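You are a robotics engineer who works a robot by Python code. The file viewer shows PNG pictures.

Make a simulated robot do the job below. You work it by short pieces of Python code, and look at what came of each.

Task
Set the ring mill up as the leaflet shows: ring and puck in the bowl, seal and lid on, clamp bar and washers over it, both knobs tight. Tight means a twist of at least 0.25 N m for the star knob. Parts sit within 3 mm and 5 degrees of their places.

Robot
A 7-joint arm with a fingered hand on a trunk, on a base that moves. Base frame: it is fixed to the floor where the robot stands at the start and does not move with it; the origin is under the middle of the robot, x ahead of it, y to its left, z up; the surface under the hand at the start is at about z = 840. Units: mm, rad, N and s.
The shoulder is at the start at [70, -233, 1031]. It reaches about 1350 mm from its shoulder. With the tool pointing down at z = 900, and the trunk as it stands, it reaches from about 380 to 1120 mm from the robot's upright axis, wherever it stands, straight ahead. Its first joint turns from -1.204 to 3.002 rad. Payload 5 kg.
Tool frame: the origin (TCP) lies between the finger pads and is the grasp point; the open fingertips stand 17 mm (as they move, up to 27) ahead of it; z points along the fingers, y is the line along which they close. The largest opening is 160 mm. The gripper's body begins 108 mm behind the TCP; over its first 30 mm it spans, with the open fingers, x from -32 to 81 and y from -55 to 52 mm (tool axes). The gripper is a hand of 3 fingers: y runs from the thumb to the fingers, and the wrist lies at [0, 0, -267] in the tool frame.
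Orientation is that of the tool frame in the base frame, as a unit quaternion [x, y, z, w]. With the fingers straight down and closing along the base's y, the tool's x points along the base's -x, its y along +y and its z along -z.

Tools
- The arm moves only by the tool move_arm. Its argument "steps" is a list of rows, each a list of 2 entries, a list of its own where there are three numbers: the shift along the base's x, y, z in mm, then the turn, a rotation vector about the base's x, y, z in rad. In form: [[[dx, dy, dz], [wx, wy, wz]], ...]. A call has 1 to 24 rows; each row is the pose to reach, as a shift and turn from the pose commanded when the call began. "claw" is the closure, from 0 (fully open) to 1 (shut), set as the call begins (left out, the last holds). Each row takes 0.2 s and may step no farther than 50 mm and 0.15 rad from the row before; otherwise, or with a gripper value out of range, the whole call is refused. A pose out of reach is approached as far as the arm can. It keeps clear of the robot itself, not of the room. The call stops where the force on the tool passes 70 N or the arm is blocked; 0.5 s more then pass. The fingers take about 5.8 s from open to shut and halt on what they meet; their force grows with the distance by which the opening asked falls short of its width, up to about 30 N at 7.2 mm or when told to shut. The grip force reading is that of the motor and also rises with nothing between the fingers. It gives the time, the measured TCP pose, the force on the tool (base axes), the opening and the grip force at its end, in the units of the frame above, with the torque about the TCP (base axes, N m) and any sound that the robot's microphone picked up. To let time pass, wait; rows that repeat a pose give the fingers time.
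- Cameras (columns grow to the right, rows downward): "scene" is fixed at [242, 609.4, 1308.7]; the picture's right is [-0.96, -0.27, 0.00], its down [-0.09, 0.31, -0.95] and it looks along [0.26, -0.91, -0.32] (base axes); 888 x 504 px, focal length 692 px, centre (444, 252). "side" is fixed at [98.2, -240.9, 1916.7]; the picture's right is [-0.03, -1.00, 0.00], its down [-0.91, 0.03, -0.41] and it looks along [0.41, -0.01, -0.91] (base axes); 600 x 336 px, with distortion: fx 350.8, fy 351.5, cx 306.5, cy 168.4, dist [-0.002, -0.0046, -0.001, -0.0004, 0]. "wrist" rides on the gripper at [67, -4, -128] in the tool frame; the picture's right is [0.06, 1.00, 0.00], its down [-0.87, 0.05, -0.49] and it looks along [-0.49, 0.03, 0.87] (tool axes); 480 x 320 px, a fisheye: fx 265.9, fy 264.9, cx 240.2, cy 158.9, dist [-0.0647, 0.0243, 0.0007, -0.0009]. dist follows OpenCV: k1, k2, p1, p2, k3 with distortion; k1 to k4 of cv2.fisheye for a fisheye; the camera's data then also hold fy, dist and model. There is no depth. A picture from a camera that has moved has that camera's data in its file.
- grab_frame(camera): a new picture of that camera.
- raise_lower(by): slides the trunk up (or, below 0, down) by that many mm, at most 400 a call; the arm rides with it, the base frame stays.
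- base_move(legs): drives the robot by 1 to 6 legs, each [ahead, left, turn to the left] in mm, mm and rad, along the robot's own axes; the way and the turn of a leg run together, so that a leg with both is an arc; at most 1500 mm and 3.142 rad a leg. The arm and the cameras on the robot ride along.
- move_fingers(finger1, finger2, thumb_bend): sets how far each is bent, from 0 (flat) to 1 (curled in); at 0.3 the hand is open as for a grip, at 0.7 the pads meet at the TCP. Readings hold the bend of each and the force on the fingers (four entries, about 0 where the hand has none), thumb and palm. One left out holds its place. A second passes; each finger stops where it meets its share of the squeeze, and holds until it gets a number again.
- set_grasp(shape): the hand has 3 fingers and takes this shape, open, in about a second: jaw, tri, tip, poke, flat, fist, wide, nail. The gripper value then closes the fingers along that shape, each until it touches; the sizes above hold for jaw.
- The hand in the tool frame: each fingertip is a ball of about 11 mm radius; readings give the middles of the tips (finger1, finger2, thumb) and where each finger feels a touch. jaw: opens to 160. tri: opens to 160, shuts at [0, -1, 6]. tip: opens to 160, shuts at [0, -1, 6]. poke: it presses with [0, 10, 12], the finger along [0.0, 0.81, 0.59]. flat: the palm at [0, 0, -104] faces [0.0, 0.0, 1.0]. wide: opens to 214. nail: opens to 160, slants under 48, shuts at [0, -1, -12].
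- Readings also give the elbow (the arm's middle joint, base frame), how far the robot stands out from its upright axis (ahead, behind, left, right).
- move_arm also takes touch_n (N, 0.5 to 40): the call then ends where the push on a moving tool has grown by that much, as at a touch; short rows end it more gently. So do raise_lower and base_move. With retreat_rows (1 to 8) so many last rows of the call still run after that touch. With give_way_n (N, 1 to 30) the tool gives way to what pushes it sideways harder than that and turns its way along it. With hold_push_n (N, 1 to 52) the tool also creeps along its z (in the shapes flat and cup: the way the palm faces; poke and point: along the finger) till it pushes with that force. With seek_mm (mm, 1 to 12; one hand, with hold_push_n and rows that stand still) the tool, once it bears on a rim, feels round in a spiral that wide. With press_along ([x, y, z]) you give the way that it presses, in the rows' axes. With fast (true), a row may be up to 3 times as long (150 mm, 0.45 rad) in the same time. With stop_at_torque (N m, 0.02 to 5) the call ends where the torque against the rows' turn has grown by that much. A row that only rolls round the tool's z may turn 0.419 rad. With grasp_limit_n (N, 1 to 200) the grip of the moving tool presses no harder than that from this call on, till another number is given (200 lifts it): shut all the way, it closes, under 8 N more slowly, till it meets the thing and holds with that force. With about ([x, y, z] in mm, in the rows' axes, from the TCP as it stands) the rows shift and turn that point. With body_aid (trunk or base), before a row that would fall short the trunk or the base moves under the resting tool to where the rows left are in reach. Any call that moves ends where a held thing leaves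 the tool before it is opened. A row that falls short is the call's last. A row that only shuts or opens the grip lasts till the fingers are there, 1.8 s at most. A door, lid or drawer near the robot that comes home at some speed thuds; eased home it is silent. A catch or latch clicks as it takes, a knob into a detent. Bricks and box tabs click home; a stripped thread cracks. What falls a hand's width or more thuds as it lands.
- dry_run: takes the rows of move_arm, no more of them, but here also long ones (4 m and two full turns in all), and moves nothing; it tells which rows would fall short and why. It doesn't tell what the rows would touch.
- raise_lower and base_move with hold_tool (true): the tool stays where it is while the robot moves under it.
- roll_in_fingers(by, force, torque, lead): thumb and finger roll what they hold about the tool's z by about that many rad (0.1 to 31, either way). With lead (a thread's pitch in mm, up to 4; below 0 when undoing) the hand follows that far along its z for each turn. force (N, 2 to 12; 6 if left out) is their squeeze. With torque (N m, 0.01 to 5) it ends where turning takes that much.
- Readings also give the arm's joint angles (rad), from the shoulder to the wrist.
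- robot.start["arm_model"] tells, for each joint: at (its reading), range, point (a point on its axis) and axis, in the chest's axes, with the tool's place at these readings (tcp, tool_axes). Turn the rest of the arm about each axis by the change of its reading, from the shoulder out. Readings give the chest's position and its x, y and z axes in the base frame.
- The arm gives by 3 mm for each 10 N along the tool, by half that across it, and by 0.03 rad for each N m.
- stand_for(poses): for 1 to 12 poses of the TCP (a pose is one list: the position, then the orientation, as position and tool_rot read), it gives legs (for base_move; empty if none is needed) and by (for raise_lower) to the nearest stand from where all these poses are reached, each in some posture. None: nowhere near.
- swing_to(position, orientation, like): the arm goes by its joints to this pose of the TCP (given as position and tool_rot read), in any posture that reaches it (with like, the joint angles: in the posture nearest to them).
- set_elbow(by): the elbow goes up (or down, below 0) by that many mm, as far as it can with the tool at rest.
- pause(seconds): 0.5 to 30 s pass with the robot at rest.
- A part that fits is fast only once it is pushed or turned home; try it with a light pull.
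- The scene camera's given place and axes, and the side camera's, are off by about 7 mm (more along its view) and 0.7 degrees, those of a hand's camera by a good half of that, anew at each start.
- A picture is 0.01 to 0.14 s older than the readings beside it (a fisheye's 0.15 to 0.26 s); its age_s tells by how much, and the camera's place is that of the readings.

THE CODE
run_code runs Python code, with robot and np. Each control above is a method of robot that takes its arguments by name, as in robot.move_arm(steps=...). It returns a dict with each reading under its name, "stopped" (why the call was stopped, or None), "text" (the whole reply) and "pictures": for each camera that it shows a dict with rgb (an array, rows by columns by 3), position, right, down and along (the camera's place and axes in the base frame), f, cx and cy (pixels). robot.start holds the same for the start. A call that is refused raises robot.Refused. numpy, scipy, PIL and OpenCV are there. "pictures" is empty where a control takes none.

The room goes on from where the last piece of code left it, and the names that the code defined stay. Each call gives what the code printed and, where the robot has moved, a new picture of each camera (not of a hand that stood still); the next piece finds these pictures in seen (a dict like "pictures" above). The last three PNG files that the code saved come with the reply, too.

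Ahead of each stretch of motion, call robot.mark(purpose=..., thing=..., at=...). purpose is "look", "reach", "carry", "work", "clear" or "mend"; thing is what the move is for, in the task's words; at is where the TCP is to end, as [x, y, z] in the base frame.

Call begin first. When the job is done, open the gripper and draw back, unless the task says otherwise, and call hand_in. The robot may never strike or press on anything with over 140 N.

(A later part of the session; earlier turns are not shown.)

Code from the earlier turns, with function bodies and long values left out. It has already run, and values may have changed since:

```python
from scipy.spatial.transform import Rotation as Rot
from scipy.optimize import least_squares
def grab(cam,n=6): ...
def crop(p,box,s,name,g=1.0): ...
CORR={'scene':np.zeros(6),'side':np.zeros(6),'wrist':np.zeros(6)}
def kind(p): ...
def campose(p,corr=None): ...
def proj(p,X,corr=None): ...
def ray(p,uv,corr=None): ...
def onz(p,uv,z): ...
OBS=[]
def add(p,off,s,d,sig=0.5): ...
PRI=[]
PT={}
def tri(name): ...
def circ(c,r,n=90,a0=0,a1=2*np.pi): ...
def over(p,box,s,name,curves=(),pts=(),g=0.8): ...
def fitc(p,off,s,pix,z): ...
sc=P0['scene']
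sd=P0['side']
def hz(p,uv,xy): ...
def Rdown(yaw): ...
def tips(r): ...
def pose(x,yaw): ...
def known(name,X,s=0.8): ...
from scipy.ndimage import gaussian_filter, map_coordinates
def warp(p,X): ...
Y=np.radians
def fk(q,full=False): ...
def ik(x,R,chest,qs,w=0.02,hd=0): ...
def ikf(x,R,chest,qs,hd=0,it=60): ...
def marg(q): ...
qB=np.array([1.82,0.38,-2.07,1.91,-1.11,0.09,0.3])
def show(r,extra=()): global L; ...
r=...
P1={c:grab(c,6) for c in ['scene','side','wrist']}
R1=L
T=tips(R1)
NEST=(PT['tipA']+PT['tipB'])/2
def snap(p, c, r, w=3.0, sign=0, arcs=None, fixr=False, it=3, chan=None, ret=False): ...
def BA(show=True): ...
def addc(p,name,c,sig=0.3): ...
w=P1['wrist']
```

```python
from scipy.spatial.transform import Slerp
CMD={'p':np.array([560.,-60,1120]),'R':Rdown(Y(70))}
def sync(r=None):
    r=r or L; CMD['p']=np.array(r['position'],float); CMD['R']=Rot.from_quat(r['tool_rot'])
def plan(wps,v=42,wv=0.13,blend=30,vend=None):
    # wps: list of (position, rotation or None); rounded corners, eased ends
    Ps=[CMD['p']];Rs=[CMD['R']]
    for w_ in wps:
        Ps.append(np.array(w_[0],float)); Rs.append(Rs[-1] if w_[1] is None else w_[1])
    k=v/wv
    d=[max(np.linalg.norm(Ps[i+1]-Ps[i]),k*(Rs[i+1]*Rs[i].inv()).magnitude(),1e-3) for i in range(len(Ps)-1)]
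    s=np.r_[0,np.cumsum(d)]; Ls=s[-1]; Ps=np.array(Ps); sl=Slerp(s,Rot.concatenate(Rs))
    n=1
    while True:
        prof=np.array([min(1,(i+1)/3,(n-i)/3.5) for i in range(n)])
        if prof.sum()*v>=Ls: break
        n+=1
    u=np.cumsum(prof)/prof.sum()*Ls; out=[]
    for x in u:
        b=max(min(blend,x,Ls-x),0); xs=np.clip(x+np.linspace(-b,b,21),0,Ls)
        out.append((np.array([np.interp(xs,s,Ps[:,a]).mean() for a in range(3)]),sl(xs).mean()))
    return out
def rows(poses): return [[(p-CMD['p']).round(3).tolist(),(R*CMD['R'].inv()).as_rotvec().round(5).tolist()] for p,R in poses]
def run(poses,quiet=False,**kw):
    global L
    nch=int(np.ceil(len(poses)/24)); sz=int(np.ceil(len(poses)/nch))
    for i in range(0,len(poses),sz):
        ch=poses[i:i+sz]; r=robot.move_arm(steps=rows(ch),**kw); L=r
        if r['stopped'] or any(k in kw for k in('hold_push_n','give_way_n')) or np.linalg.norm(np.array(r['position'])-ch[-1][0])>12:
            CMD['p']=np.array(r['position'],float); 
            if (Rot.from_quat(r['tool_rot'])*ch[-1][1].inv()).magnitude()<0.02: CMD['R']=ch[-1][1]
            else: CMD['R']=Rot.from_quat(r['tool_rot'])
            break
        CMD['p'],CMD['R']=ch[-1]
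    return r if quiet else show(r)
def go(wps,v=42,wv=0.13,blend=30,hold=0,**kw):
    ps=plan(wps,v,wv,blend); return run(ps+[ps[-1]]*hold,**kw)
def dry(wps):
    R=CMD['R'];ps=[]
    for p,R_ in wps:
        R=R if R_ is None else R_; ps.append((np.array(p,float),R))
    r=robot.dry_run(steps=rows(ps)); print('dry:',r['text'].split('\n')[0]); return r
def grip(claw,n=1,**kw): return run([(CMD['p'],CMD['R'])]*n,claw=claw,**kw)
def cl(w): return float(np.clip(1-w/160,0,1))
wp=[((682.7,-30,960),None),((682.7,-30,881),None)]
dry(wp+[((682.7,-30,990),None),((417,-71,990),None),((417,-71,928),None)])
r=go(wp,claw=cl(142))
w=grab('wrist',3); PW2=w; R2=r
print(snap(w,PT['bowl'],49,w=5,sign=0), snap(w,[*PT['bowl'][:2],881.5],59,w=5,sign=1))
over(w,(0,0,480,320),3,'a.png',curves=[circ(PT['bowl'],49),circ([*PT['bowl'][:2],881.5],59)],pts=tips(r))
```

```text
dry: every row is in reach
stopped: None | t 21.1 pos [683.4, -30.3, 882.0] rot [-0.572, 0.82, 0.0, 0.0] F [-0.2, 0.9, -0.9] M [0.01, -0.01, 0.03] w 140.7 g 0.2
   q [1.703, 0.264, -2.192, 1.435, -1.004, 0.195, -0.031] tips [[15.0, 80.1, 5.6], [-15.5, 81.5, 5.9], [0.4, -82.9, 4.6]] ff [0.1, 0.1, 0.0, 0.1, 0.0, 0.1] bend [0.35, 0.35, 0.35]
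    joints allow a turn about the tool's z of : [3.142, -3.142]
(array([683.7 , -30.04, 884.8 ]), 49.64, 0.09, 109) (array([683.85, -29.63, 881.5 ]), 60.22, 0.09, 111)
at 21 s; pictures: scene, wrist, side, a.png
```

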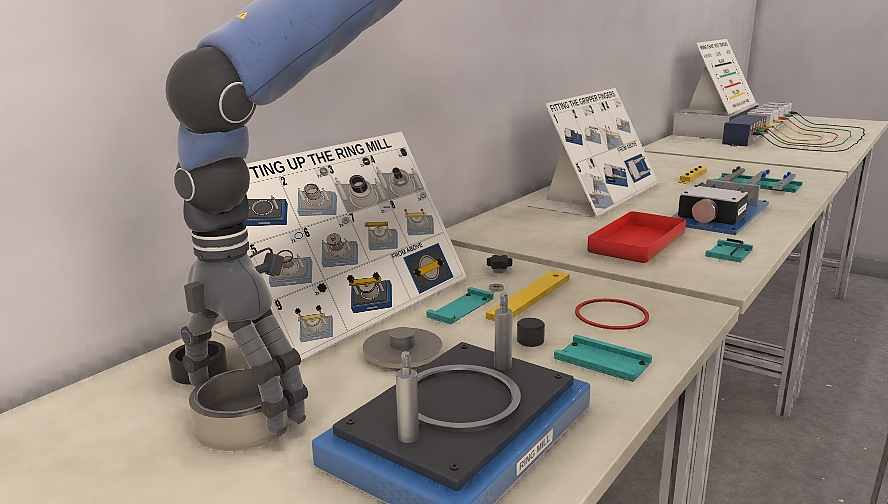

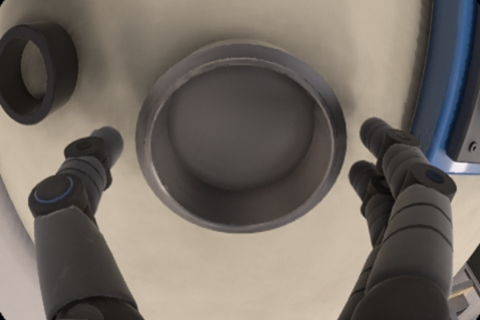

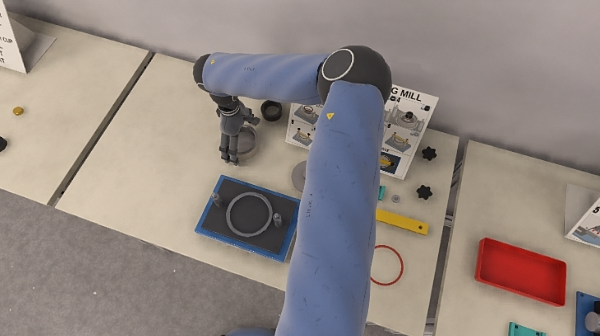

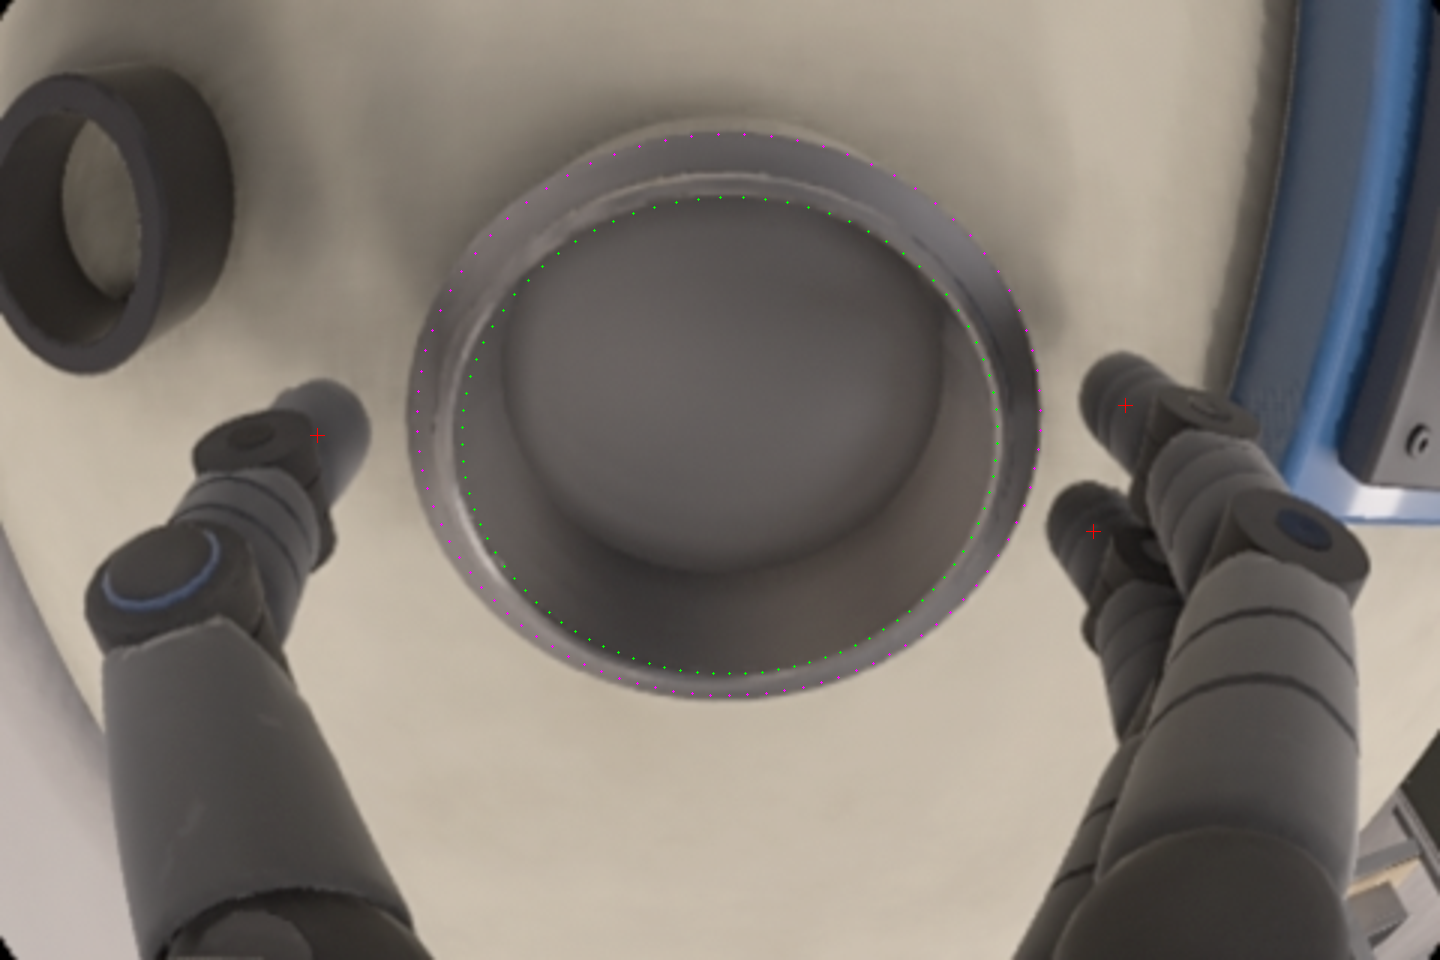

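```python
for z in [844,847,850]: print('floor',z,fitc(PW2,(0,0),3,[(500,350),(945,350),(720,573),(560,505),(880,512)],z))
for z in [866,868,870]: print('ring',snap(PW2,[*PT['ring'][:2],z],37,w=4,sign=0),snap(PW2,[*PT['ring'][:2],z],29,w=4,sign=0))
r=go([((683,-30,871),None)],v=10,hold=5,claw=1.0)
if r['grasp_force']<25: r=grip(1.0)
```

```text
floor 844 (array([683.79, -29.68,  51.01]), np.float64(0.41144607387650467))
floor 847 (array([683.43, -30.89,  50.08]), np.float64(0.40393243003207857))
floor 850 (array([683.07, -32.1 ,  49.15]), np.float64(0.39641878414047227))
ring (array([ 818.46, -131.89,  866.  ]), 38.83, 0.04, 78) (array([ 819.16, -131.83,  866.  ]), 29.99, 0.17, 86)
ring (array([ 816.3 , -131.39,  868.  ]), 38.28, 0.04, 78) (array([ 816.98, -131.34,  868.  ]), 29.57, 0.18, 88)
ring (array([ 814.11, -130.88,  870.  ]), 37.73, 0.04, 78) (array([ 814.8 , -130.83,  870.  ]), 29.15, 0.18, 88)
stopped: None | t 23.2 pos [682.3, -30.7, 871.6] rot [-0.572, 0.82, -0.001, 0.001] F [-1.8, 0.6, 0.3] M [0.0, -0.07, -0.08] w 109.3 g 30.0
   q [1.689, 0.26, -2.196, 1.426, -0.997, 0.187, -0.033] tips [[14.9, 64.1, 7.2], [-15.2, 65.1, 7.0], [-0.3, -66.6, 4.8]] ff [13.8, 14.2, 0.0, 0.0, 25.5, 0.0] bend [0.43, 0.43, 0.43]
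    mean force : [-1.3, 0.45, -0.2]
    touch : [[14.2, 57.1, 7.9], [-14.9, 57.1, 6.8], [-2.3, -59.0, 5.1]]
    joints allow a turn about the tool's z of : [3.142, -3.142]
at 23 s; pictures: scene, wrist, side
```

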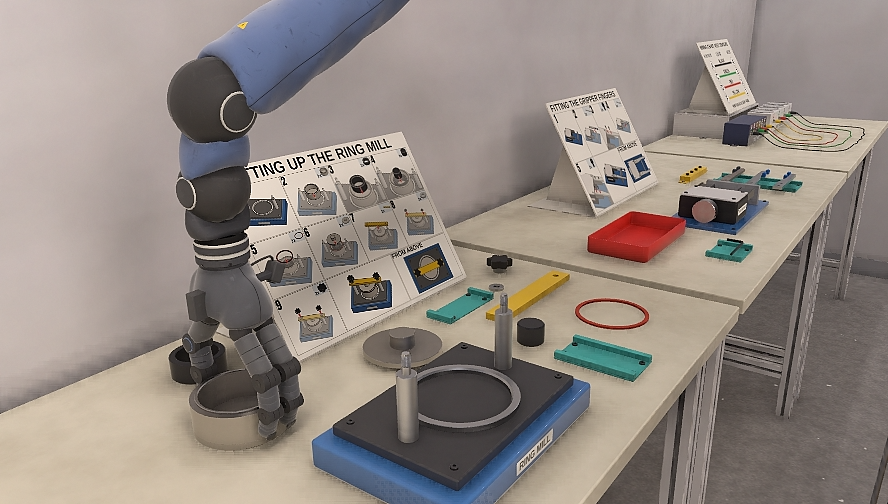

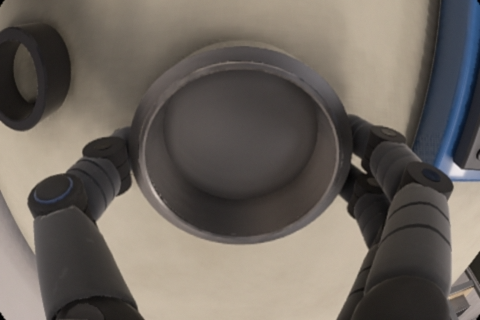

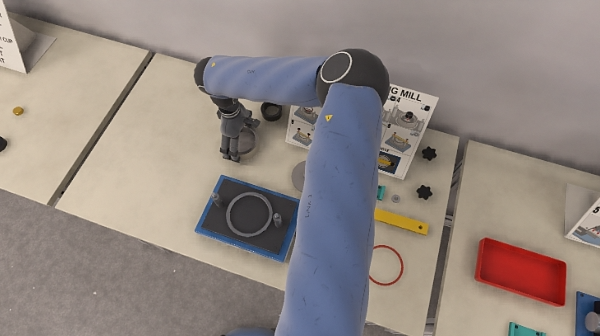

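```python
PW3=grab('wrist',3); R3=L
print(snap(PW3,PT['bowl'],49.6,w=3,sign=0), snap(PW3,[*PT['bowl'][:2],881.5],60,w=3,sign=1))
NEST=np.array([417.1,-71.3])
robot.mark(purpose='carry',thing='bowl',at=[417,-71,918])
r=go([((680,-32,958),None),((545,-118,962),None),((*NEST,958),None),((*NEST,943),None)],v=30,blend=22,hold=2)
PW4=grab('wrist',3); R4=L; PS4=grab('scene',3)
dz=r['position'][2]-R3['position'][2]
a=snap(PW4,[*NEST,884.8+dz],49.6,w=4,sign=0); b=snap(PW4,[*NEST,881.5+dz],60,w=4,sign=0); print(a,b)
print('scene',snap(PS4,[*NEST,884.8+dz],49.6,w=3,sign=1))
over(PS4,(380,270,560,450),6,'a.png',curves=[circ(a[0],a[1]),circ(b[0],b[1]),circ(b[0]-[0,0,41],b[1])])
```

```text
(array([682.94, -29.25, 884.8 ]), 50.49, 0.31, 94) (array([683.77, -27.37, 881.5 ]), 59.92, 0.09, 93)
stopped: stopped in row 6: the held thing left the tool; the commanded pose is now the measured one | t 24.6 pos [649.6, -53.5, 960.4] rot [-0.573, 0.82, -0.001, 0.003] F [-0.8, -0.1, -0.1] M [0.0, -0.01, 0.0] w 39.6 g 0.1
   q [1.813, 0.349, -2.162, 1.607, -1.054, 0.201, 0.024] tips [[14.5, 29.3, 6.1], [-14.6, 29.7, 5.6], [-0.4, -28.6, 4.3]] ff [0.1, 0.0, 0.1, 0.0, 0.0, 0.0] bend [0.6, 0.6, 0.61]
    joints allow a turn about the tool's z of : [3.142, -3.142]
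    stopped in row 6 : the held thing left the tool; the commanded pose is now the measured one
(array([417.1, -71.3, 973.6]), 49.6, nan, 0) (array([417.1, -71.3, 970.3]), 60.0, nan, 0)
scene (array([417.9, -69. , 973.6]), 49.68, 0.23, 57)
at 26 s; pictures: scene, wrist, side, a.png
```

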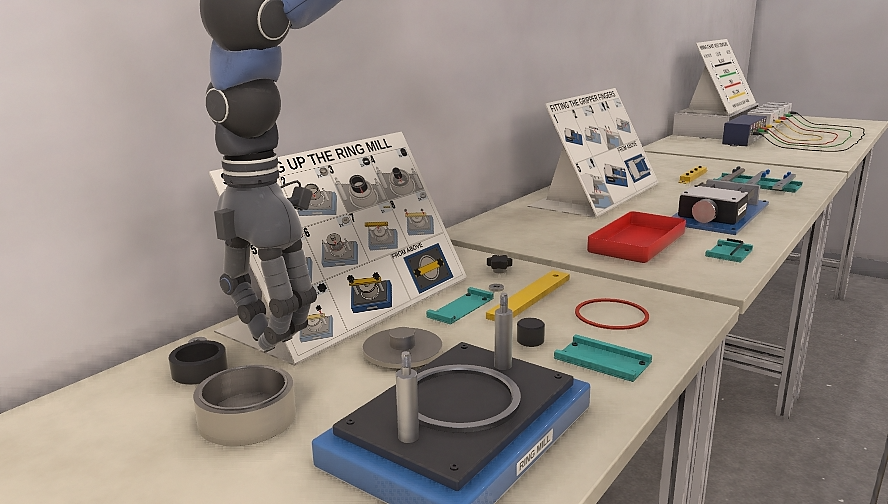

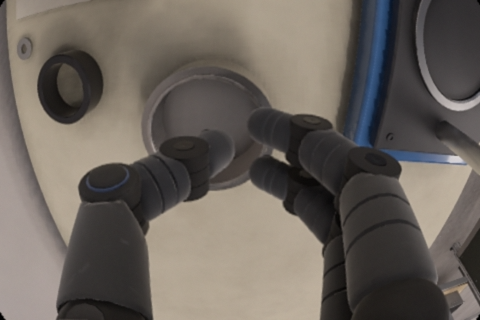

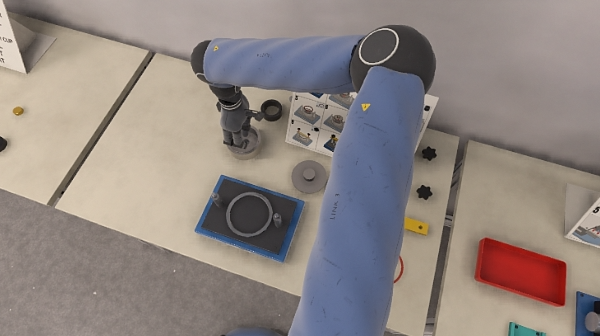

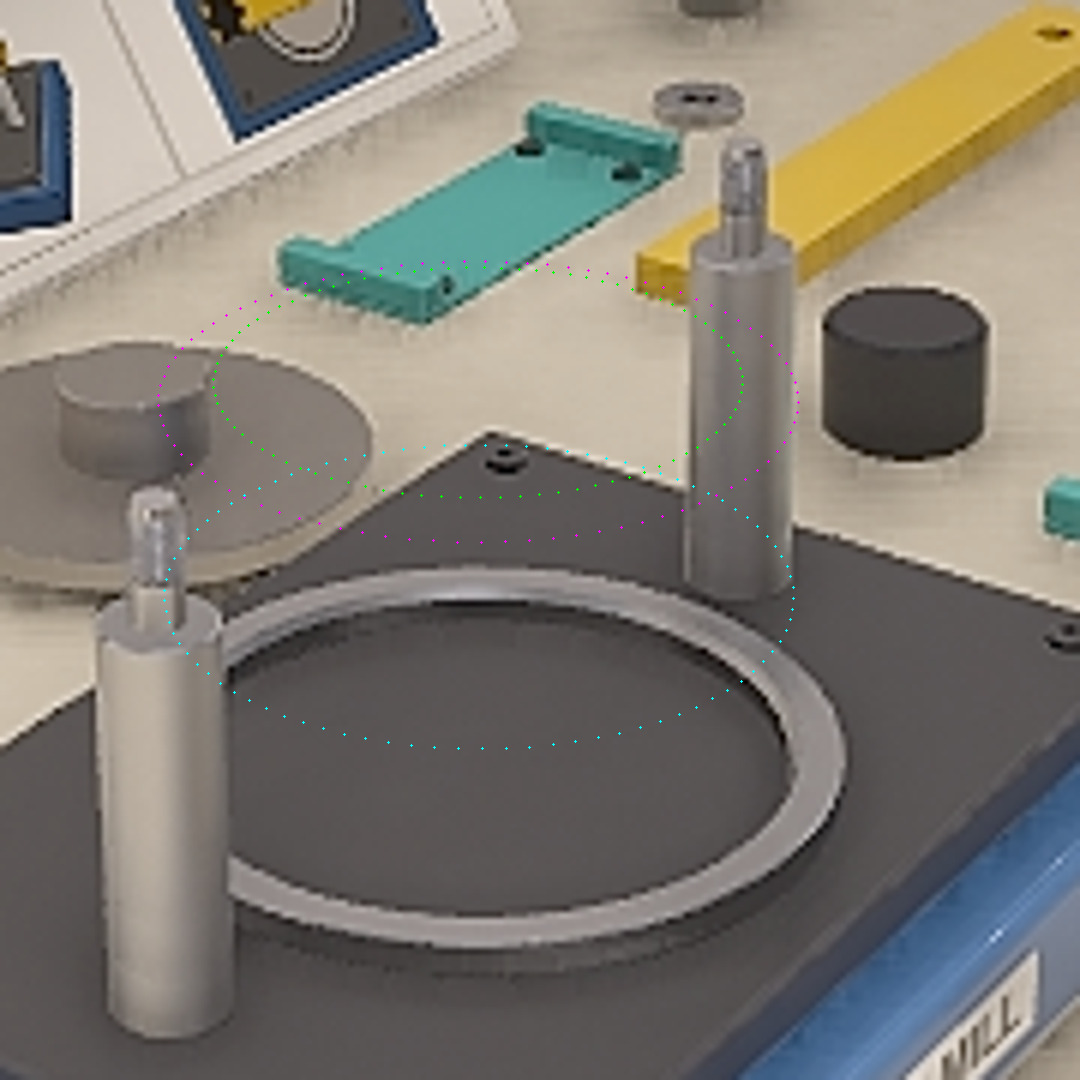

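```python
print(R4['text'])
PD4=grab('side',3)
c=onz(PS4,(244,387),884.8); print(c)
a=snap(PS4,c,49.3,w=3,sign=1); print(a); print(snap(PW4,a[0]-[0,0,3.3],60,w=3,sign=1,arcs=[(-170,10)]))
crop(PW3,(100,20,400,260),4,'a.png',0.6)
crop(R3['pictures']['scene'],(160,300,330,460),6,'b.png',0.7)
crop(PS4,(190,240,330,380),7,'c.png',0.6)
print(R3['text'])
```

```text
t: 24.6
position: [649.6, -53.5, 960.4]
tool_rot: [-0.573, 0.82, -0.001, 0.003]
contact_force: [-0.8, -0.1, -0.1]
moment: [0.0, -0.01, 0.0]
width: 39.6
grasp_force: 0.1
shape: jaw
bend: [0.6, 0.6, 0.61]
finger forces: [0.1, 0.0, 0.1, 0.0, 0.0, 0.0]
fingertips: [[14.5, 29.3, 6.1], [-14.6, 29.7, 5.6], [-0.4, -28.6, 4.3]]
joint angles: [1.813, 0.349, -2.162, 1.607, -1.054, 0.201, 0.024]
elbow: [429.6, -366.5, 1521.1]
joints allow a turn about the tool's z of: [3.142, -3.142]
trunk travel left (down, up): [-802.0, 138.0]
robot x, y, heading: [-167.4, 30.4, -0.003]
stands out: [900.0, 280.0, 280.0, 498.0]
chest position: [-161.3, 24.9, 1410.8]
chest axes: [[1.0, -0.0014, -0.0051], [0.0015, 1.0, 0.0037], [0.0051, -0.0037, 1.0]]
stopped in row 6: the held thing left the tool; the commanded pose is now the measured one
[680.76 -36.8  884.8 ]
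(array([682.2 , -38.71, 884.8 ]), 48.91, 0.14, 117)
(array([683.87, -38.17, 881.5 ]), 59.52, 0.1, 45)
Traceback (most recent call last):
  File "code18", line 7, in <module>
    crop(R3['pictures']['scene'],(160,300,330,460),6,'b.png',0.7)
         ~~~~~~~~~~~~~~^^^^^^^^^
KeyError: 'scene'
at 26 s; pictures: a.png
```

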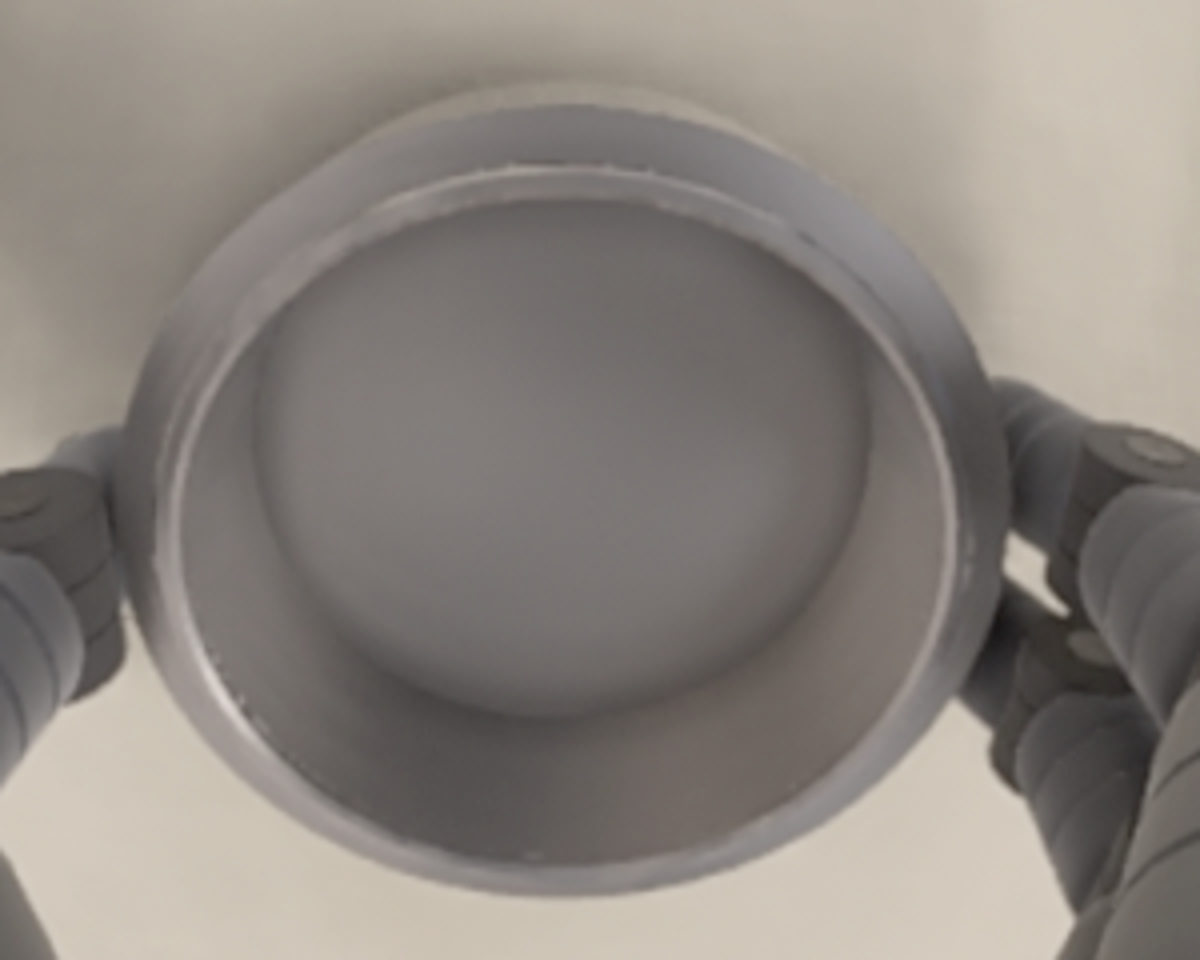

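```python
def snap3(p,circles,c0,w=3,it=3,tilt=True,fixz=False):
    # circles: (dz, r, sign, arcs); fits centre xyz and tilt
    g=p['rgb'].astype(float).mean(2); x=np.r_[c0,0,0]
    def pts(x,dz,r,t): return x[:3]+Rot.from_rotvec([x[3],x[4],0]).apply(np.c_[r*np.cos(t),r*np.sin(t),0*t+dz])
    for k in range(it):
        D=[]
        for dz,r,sign,arcs in circles:
            t=np.radians(np.concatenate([np.arange(a,b,3.) for a,b in (arcs or [(0,360)])]))
            uv=proj(p,pts(x,dz,r,t)); tt=proj(p,pts(x,dz,r,t+.01))-uv; tt/=np.linalg.norm(tt,axis=1)[:,None]
            n=np.c_[tt[:,1],-tt[:,0]]; n*=np.sign(np.sum(n*(proj(p,pts(x,dz,r+.1,t))-uv),1))[:,None]
            ww=w if k<it-1 else 1.5
            s=np.arange(-ww,ww+.01,.1); Q=uv[:,None]+s[None,:,None]*n[:,None]-.5
            f=lambda Q: map_coordinates(g,[Q[...,1],Q[...,0]],order=3,mode='nearest')
            d=f(Q+.5*n[:,None])-f(Q-.5*n[:,None]); d=np.abs(d) if sign==0 else sign*d
            j=d.argmax(1); ok=(j>0)&(j<len(s)-1)&(d.max(1)>4)
            D.append((dz,r,t[ok],(uv+s[j][:,None]*n)[ok],n[ok]))
        res=lambda x: np.r_[np.concatenate([np.sum((proj(p,pts(x,dz,r,t))-E)*n,1) for dz,r,t,E,n in D]),x[3:]*(0 if tilt else 1e3),(x[2]-c0[2])*(10 if fixz else 0)]
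        so=least_squares(res,x,loss='soft_l1',f_scale=.3); x=so.x
    return x[:3],np.degrees(x[3:]),round(float(np.median(np.abs(so.fun))),2),len(so.fun)
BC=[(0,49.3,1,None),(-3.3,59.7,1,[(-160,-60),(0,140)])]
for p in [PW2,PW3]: print(snap3(p,BC,[683,-30,884.8]))
crop(PS4,(190,240,330,380),7,'c.png',0.6)
print(R3['text'])
```

```text
(array([683.56, -30.37, 885.67]), array([ 0.21, -0.23]), 0.21, 187)
(array([682.82, -30.3 , 885.34]), array([ 2.3 , -0.85]), 0.19, 139)
t: 23.2
position: [682.3, -30.7, 871.6]
tool_rot: [-0.572, 0.82, -0.001, 0.001]
contact_force: [-1.8, 0.6, 0.3]
mean force: [-1.3, 0.45, -0.2]
moment: [0.0, -0.07, -0.08]
width: 109.3
grasp_force: 30.0
shape: jaw
bend: [0.43, 0.43, 0.43]
finger forces: [13.8, 14.2, 0.0, 0.0, 25.5, 0.0]
fingertips: [[14.9, 64.1, 7.2], [-15.2, 65.1, 7.0], [-0.3, -66.6, 4.8]]
touch: [[14.2, 57.1, 7.9], [-14.9, 57.1, 6.8], [-2.3, -59.0, 5.1]]
joint angles: [1.689, 0.26, -2.196, 1.426, -0.997, 0.187, -0.033]
elbow: [450.4, -318.3, 1454.3]
joints allow a turn about the tool's z of: [3.142, -3.142]
trunk travel left (down, up): [-801.0, 139.0]
robot x, y, heading: [-167.5, 30.3, -0.003]
stands out: [946.0, 280.0, 280.0, 451.0]
chest position: [-161.6, 27.5, 1411.4]
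chest axes: [[1.0, -0.002, -0.0052], [0.0021, 1.0, 0.0025], [0.0052, -0.0025, 1.0]]
at 26 s; pictures: c.png
```

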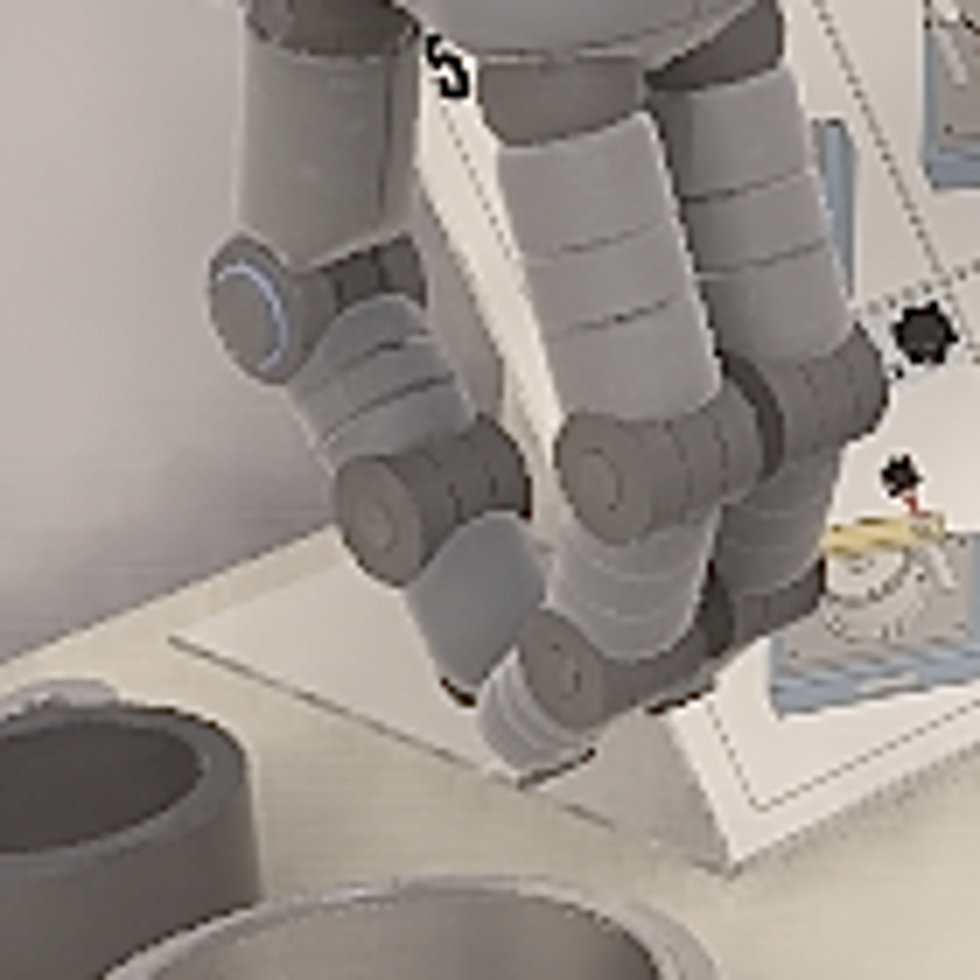

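```python
robot.mark(purpose='mend',thing='bowl',at=[683,-38,869])
CMD['R']=Rot.from_quat(R4['tool_rot'])
B=np.array([683.0,-38.4])
ps=plan([((*B,925),Rdown(Y(70)))],v=3.9); print(len(ps))
r=run(ps,claw=cl(142))
if r['width']>132:
    r=go([((*B,869),None)],v=20)
    PW5=grab('wrist',3); print(snap3(PW5,BC,[*B,885]))
    r=grip(cl(104),2)
    PW6=grab('wrist',3); print(snap3(PW6,BC,[*B,885]))
    r=go([((*B,879),None)],v=3,hold=2)
    PW7=grab('wrist',3); print(snap3(PW7,BC,[*B,891],w=6,it=5))
```

```text
16
stopped: None | t 30.3 pos [681.9, -36.1, 926.0] rot [-0.572, 0.82, 0.0, 0.001] F [-0.1, 0.2, -0.3] M [0.0, -0.01, 0.01] w 141.8 g 0.1
   q [1.754, 0.288, -2.171, 1.475, -1.04, 0.22, -0.026] tips [[14.9, 82.4, 6.1], [-15.1, 81.9, 6.1], [-0.7, -83.3, 5.5]] ff [0.0, 0.0, 0.0, 0.0, 0.0, 0.1] bend [0.34, 0.35, 0.34]
    joints allow a turn about the tool's z of : [3.142, -3.142]
stopped: None | t 32.0 pos [682.2, -38.1, 870.2] rot [-0.573, 0.82, -0.001, 0.0] F [0.5, -0.2, -0.6] M [-0.02, 0.02, 0.01] w 141.8 g 0.2
   q [1.696, 0.267, -2.206, 1.433, -0.988, 0.192, -0.035] tips [[14.9, 82.4, 6.1], [-15.1, 81.9, 6.1], [-0.7, -83.3, 5.5]] ff [0.1, 0.0, 0.1, 0.0, 0.0, 0.0] bend [0.34, 0.35, 0.34]
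    joints allow a turn about the tool's z of : [3.142, -3.142]
(array([683.85, -37.91, 886.56]), array([ 0.32, -0.16]), 0.21, 179)
stopped: None | t 33.7 pos [681.7, -37.8, 869.7] rot [-0.573, 0.82, -0.001, 0.0] F [-2.6, 1.1, -0.2] M [0.0, -0.04, 0.06] w 106.8 g 17.1
   q [1.695, 0.267, -2.206, 1.433, -0.988, 0.192, -0.037] tips [[15.1, 62.7, 6.2], [-15.2, 62.3, 6.6], [0.2, -68.6, 5.5]] ff [11.9, 12.0, 0.1, 0.0, 21.6, 0.0] bend [0.44, 0.44, 0.43]
    mean force : [-0.59, 0.3, 0.04]
    touch : [[14.6, 56.3, 6.8], [-14.1, 55.2, 5.7], [1.1, -60.0, 1.8]]
    joints allow a turn about the tool's z of : [3.142, -3.142]
(array([683.72, -37.71, 886.46]), array([ 0.19, -0.1 ]), 0.21, 180)
stopped: None | t 35.8 pos [682.7, -36.2, 880.0] rot [-0.573, 0.82, -0.001, 0.0] F [-1.4, 1.9, -7.5] M [-0.02, 0.01, 0.02] w 106.2 g 8.9
   q [1.707, 0.272, -2.199, 1.443, -0.998, 0.195, -0.033] tips [[15.1, 62.7, 6.2], [-15.2, 62.3, 6.6], [-0.4, -70.0, 5.1]] ff [5.5, 5.2, 0.0, 0.0, 9.5, 0.0] bend [0.44, 0.44, 0.42]
    mean force : [-1.72, 1.7, -8.52]
    touch : [[14.3, 54.3, 6.1], [-14.4, 53.8, 5.5], [0.4, -61.1, 2.0]]
    joints allow a turn about the tool's z of : [3.142, -3.142]
(array([685.76, -38.5 , 889.8 ]), array([5.09, 4.95]), 0.38, 125)
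at 36 s; pictures: scene, wrist, side
```

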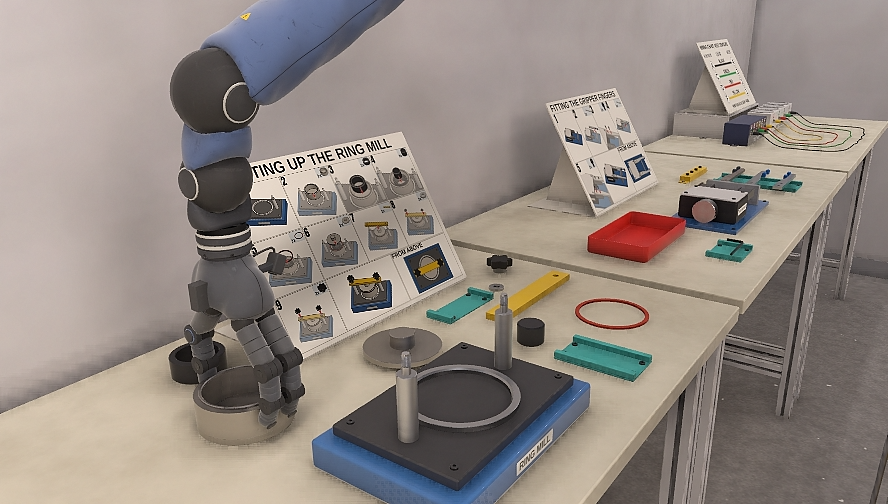

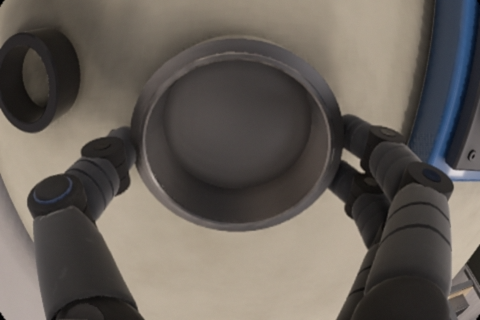

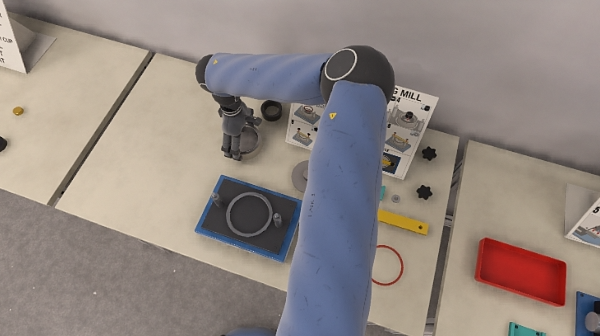

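```python
PS7=grab('scene',3)
for z0 in [886,890,894]: print(snap3(PW7,BC,[*B,z0],w=3,it=6))
x,tl,_,_=snap3(PW7,BC,[*B,886.5],w=3,it=6)
over(PW7,(100,20,400,260),4,'a.png',curves=[circ([683.7,-37.7,886.5],49.3),circ([683.7,-37.7,883.2],59.7)],pts=tips(L),g=0.6)
over(PS7,(170,310,330,460),7,'b.png',curves=[circ([682.2,-38.7,884.8],49),circ([682.2,-38.7,840.5],59)],pts=tips(L),g=0.7)
```

```text
(array([685.29, -38.17, 885.85]), array([ 0.25, -0.21]), 0.19, 185)
(array([685.29, -38.16, 885.85]), array([ 0.25, -0.21]), 0.18, 185)
(array([685.7 , -38.48, 890.02]), array([4.8 , 5.06]), 0.39, 122)
at 36 s; pictures: a.png, b.png
```

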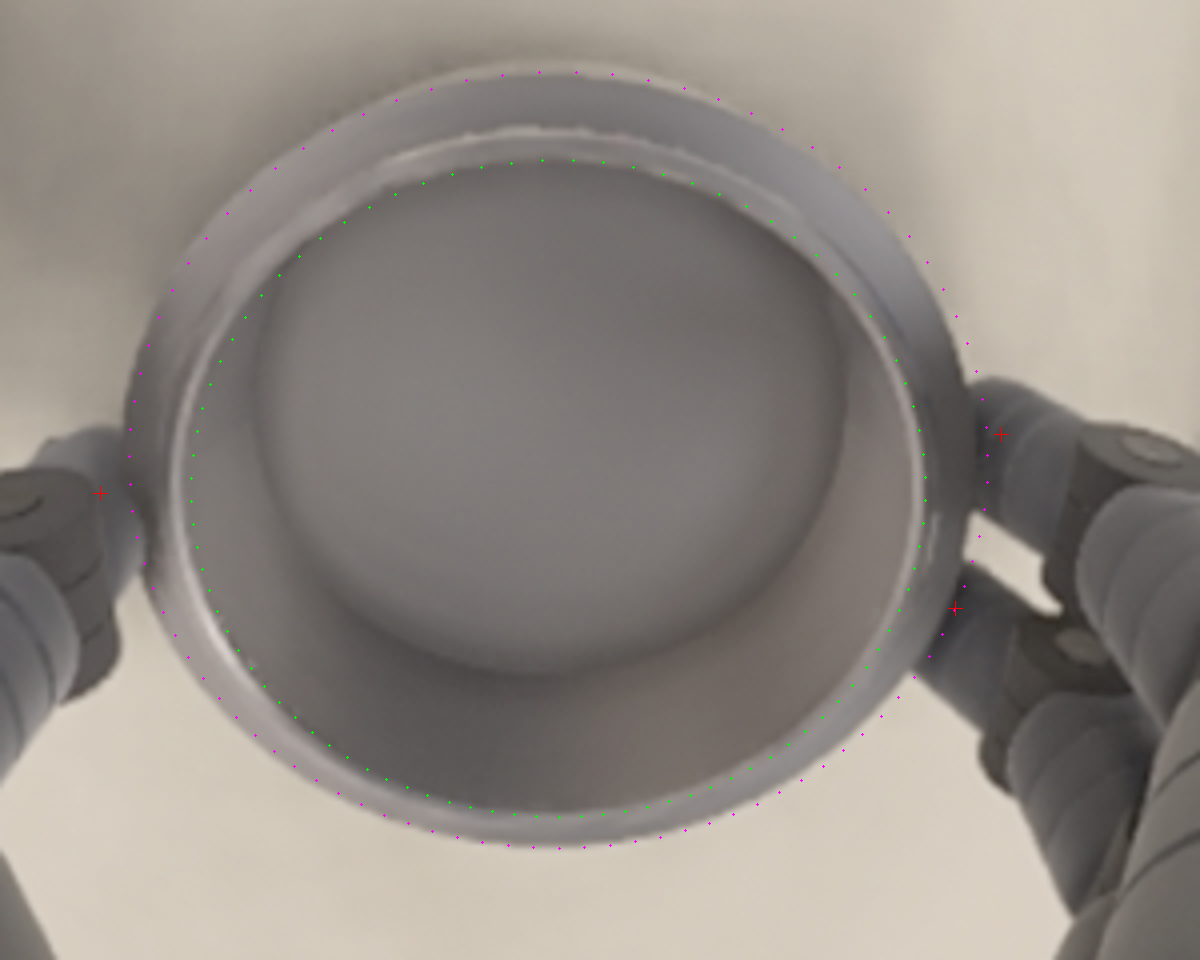

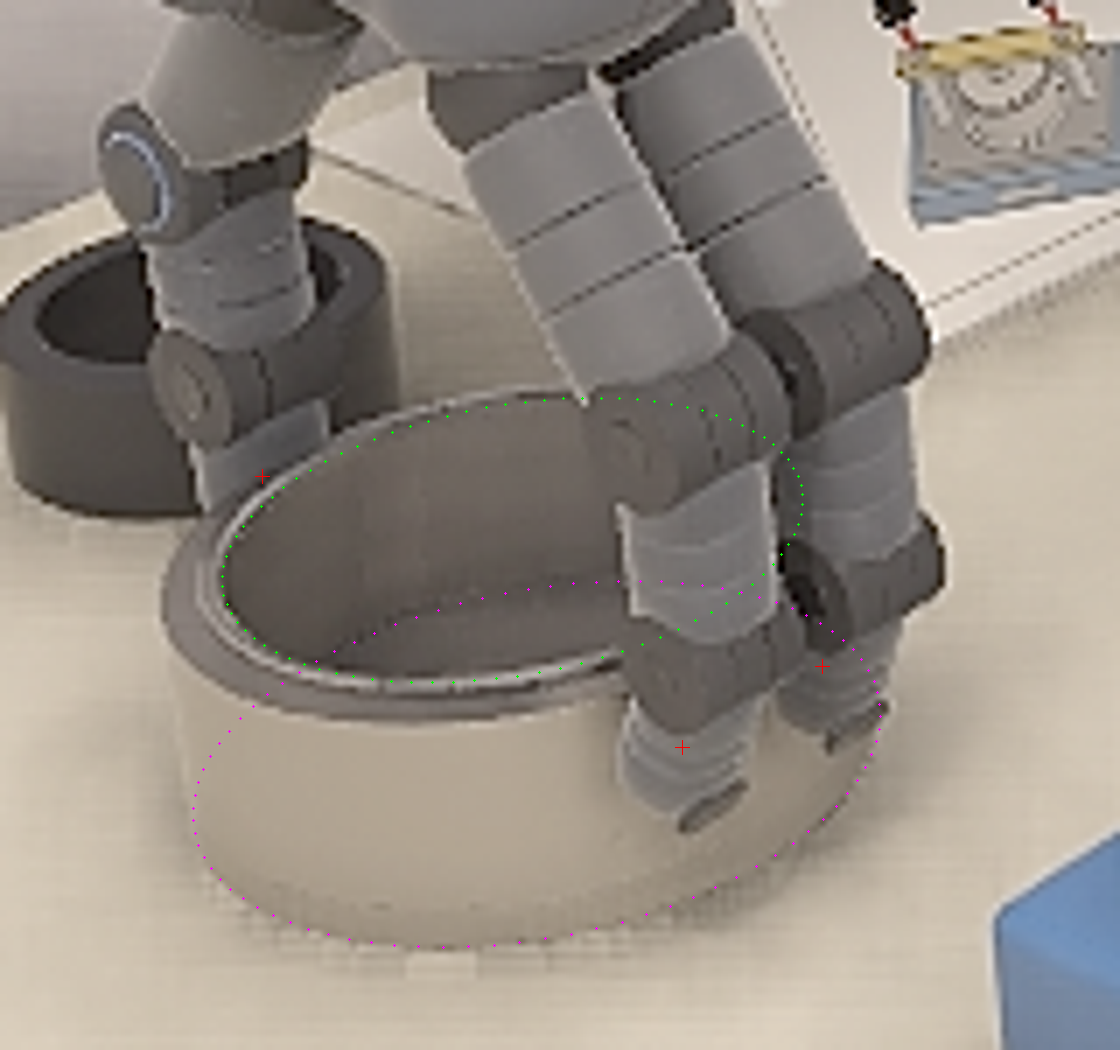

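```python
r=go([((683.8,-38.8,868),None)],v=6,claw=cl(116))
r=grip(1.0,1)
r=go([((683.8,-38.8,878),None)],v=2,hold=2)
PW8=grab('wrist',3)
for z0 in [886,889,892]: print(snap3(PW8,BC,[*B,z0],w=3,it=6))
```

```text
stopped: None | t 37.1 pos [682.9, -37.5, 867.9] rot [-0.573, 0.82, -0.001, 0.0] F [0.1, -0.2, 0.3] M [0.03, -0.01, 0.02] w 115.6 g 0.1
   q [1.691, 0.269, -2.203, 1.428, -0.99, 0.188, -0.04] tips [[14.7, 67.7, 5.3], [-15.2, 67.6, 6.3], [0.2, -72.3, 5.3]] ff [0.0, 0.1, 0.0, 0.0, 0.2, 0.0] bend [0.41, 0.41, 0.41]
    joints allow a turn about the tool's z of : [3.142, -3.142]
stopped: None | t 38.2 pos [683.4, -37.7, 868.0] rot [-0.573, 0.82, -0.001, 0.0] F [1.8, 0.1, 0.9] M [0.0, 0.03, 0.04] w 106.4 g 30.8
   q [1.691, 0.269, -2.203, 1.428, -0.99, 0.19, -0.042] tips [[14.9, 64.1, 6.6], [-15.6, 62.9, 5.6], [0.3, -68.0, 4.8]] ff [15.1, 14.2, 0.0, 0.1, 30.5, 0.0] bend [0.43, 0.44, 0.43]
    mean force : [0.75, 0.27, 0.2]
    touch : [[13.8, 55.6, 5.8], [-13.8, 55.5, 6.2], [1.5, -60.1, 4.4]]
    joints allow a turn about the tool's z of : [3.142, -3.142]
stopped: None | t 40.2 pos [683.8, -36.2, 871.8] rot [-0.572, 0.821, 0.002, 0.0] F [-0.9, -0.5, -17.5] M [0.05, 0.01, -0.05] w 105.4 g 30.0
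   q [1.698, 0.272, -2.197, 1.436, -0.995, 0.19, -0.038] tips [[14.9, 64.1, 6.6], [-15.6, 62.9, 5.6], [0.3, -68.0, 4.8]] ff [15.2, 14.8, 0.1, 0.0, 29.5, 0.1] bend [0.43, 0.44, 0.43]
    mean force : [-0.3, -0.18, -16.88]
    touch : [[13.8, 56.1, 6.0], [-14.5, 55.8, 5.7], [0.9, -59.5, 2.2]]
    joints allow a turn about the tool's z of : [3.142, -3.142]
(array([684.51, -39.19, 888.46]), array([ 0.64, -0.19]), 0.22, 175)
(array([684.51, -39.2 , 888.45]), array([ 0.65, -0.19]), 0.22, 175)
(array([684.51, -39.2 , 888.46]), array([ 0.64, -0.18]), 0.22, 175)
at 40 s; pictures: scene, wrist, side
```

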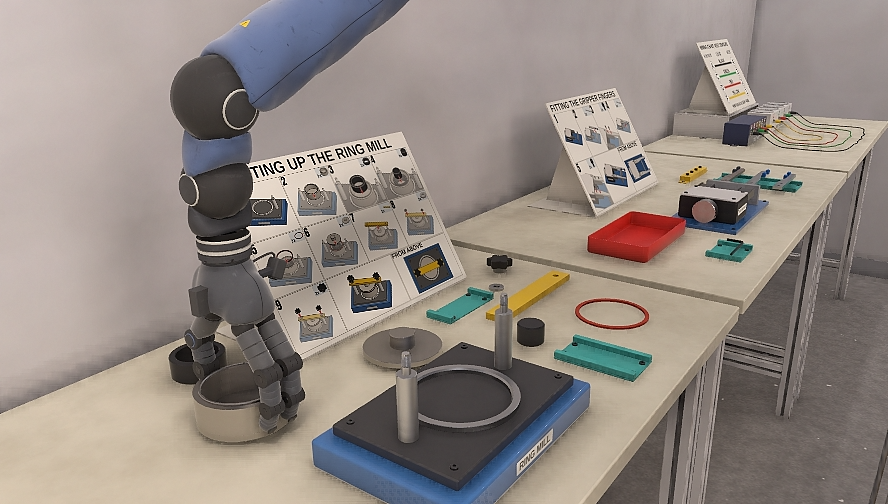

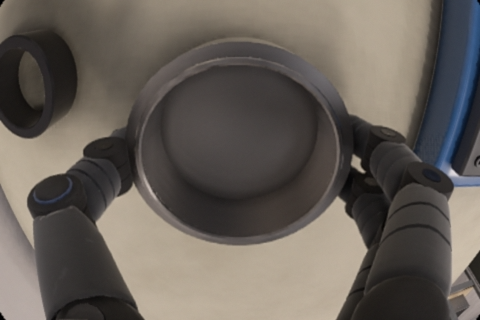

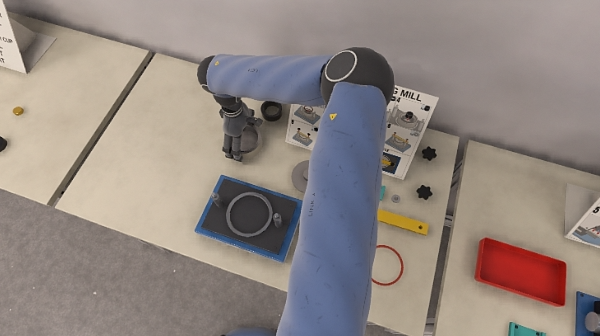

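```python
robot.mark(purpose='carry',thing='bowl',at=[417,-71,917])
def rel(r,x): return Rot.from_quat(r['tool_rot']).inv().apply(np.array(x)-np.array(r['position']))
print(rel(L,[684.51,-39.2,888.46]))
r=go([((683.8,-38.8,895),None)],v=4)
PW9=grab('wrist',3)
for dz in [13,17]:
    a=snap3(PW9,BC,[*B,r['position'][2]+dz],w=3,it=6); print(a,rel(r,a[0]))
crop(np.hstack([PW8['rgb'][20:260,100:400],PW9['rgb'][20:260,100:400]]),(0,0,600,240),2.5,'a.png',0.7)
```

```text
[  2.53  -1.65 -16.67]
stopped: None | t 41.9 pos [683.9, -37.2, 895.7] rot [-0.572, 0.821, 0.002, 0.0] F [-0.1, 0.1, -17.7] M [0.04, -0.02, 0.0] w 105.4 g 29.8
   q [1.723, 0.283, -2.183, 1.456, -1.016, 0.201, -0.033] tips [[14.9, 64.1, 6.6], [-15.6, 62.9, 5.6], [0.3, -68.0, 4.8]] ff [15.3, 14.7, 0.0, 0.1, 29.6, 0.0] bend [0.43, 0.44, 0.43]
    touch : [[14.6, 55.9, 5.9], [-13.6, 54.9, 6.4], [0.6, -59.3, 2.9]]
    joints allow a turn about the tool's z of : [3.142, -3.142]
(array([684.92, -38.96, 911.28]), array([ 0.72, -0.21]), 0.21, 181) [  1.26  -1.51 -15.59]
(array([684.92, -38.97, 911.28]), array([ 0.72, -0.21]), 0.21, 181) [  1.27  -1.52 -15.59]
at 42 s; pictures: scene, wrist, side, a.png
```

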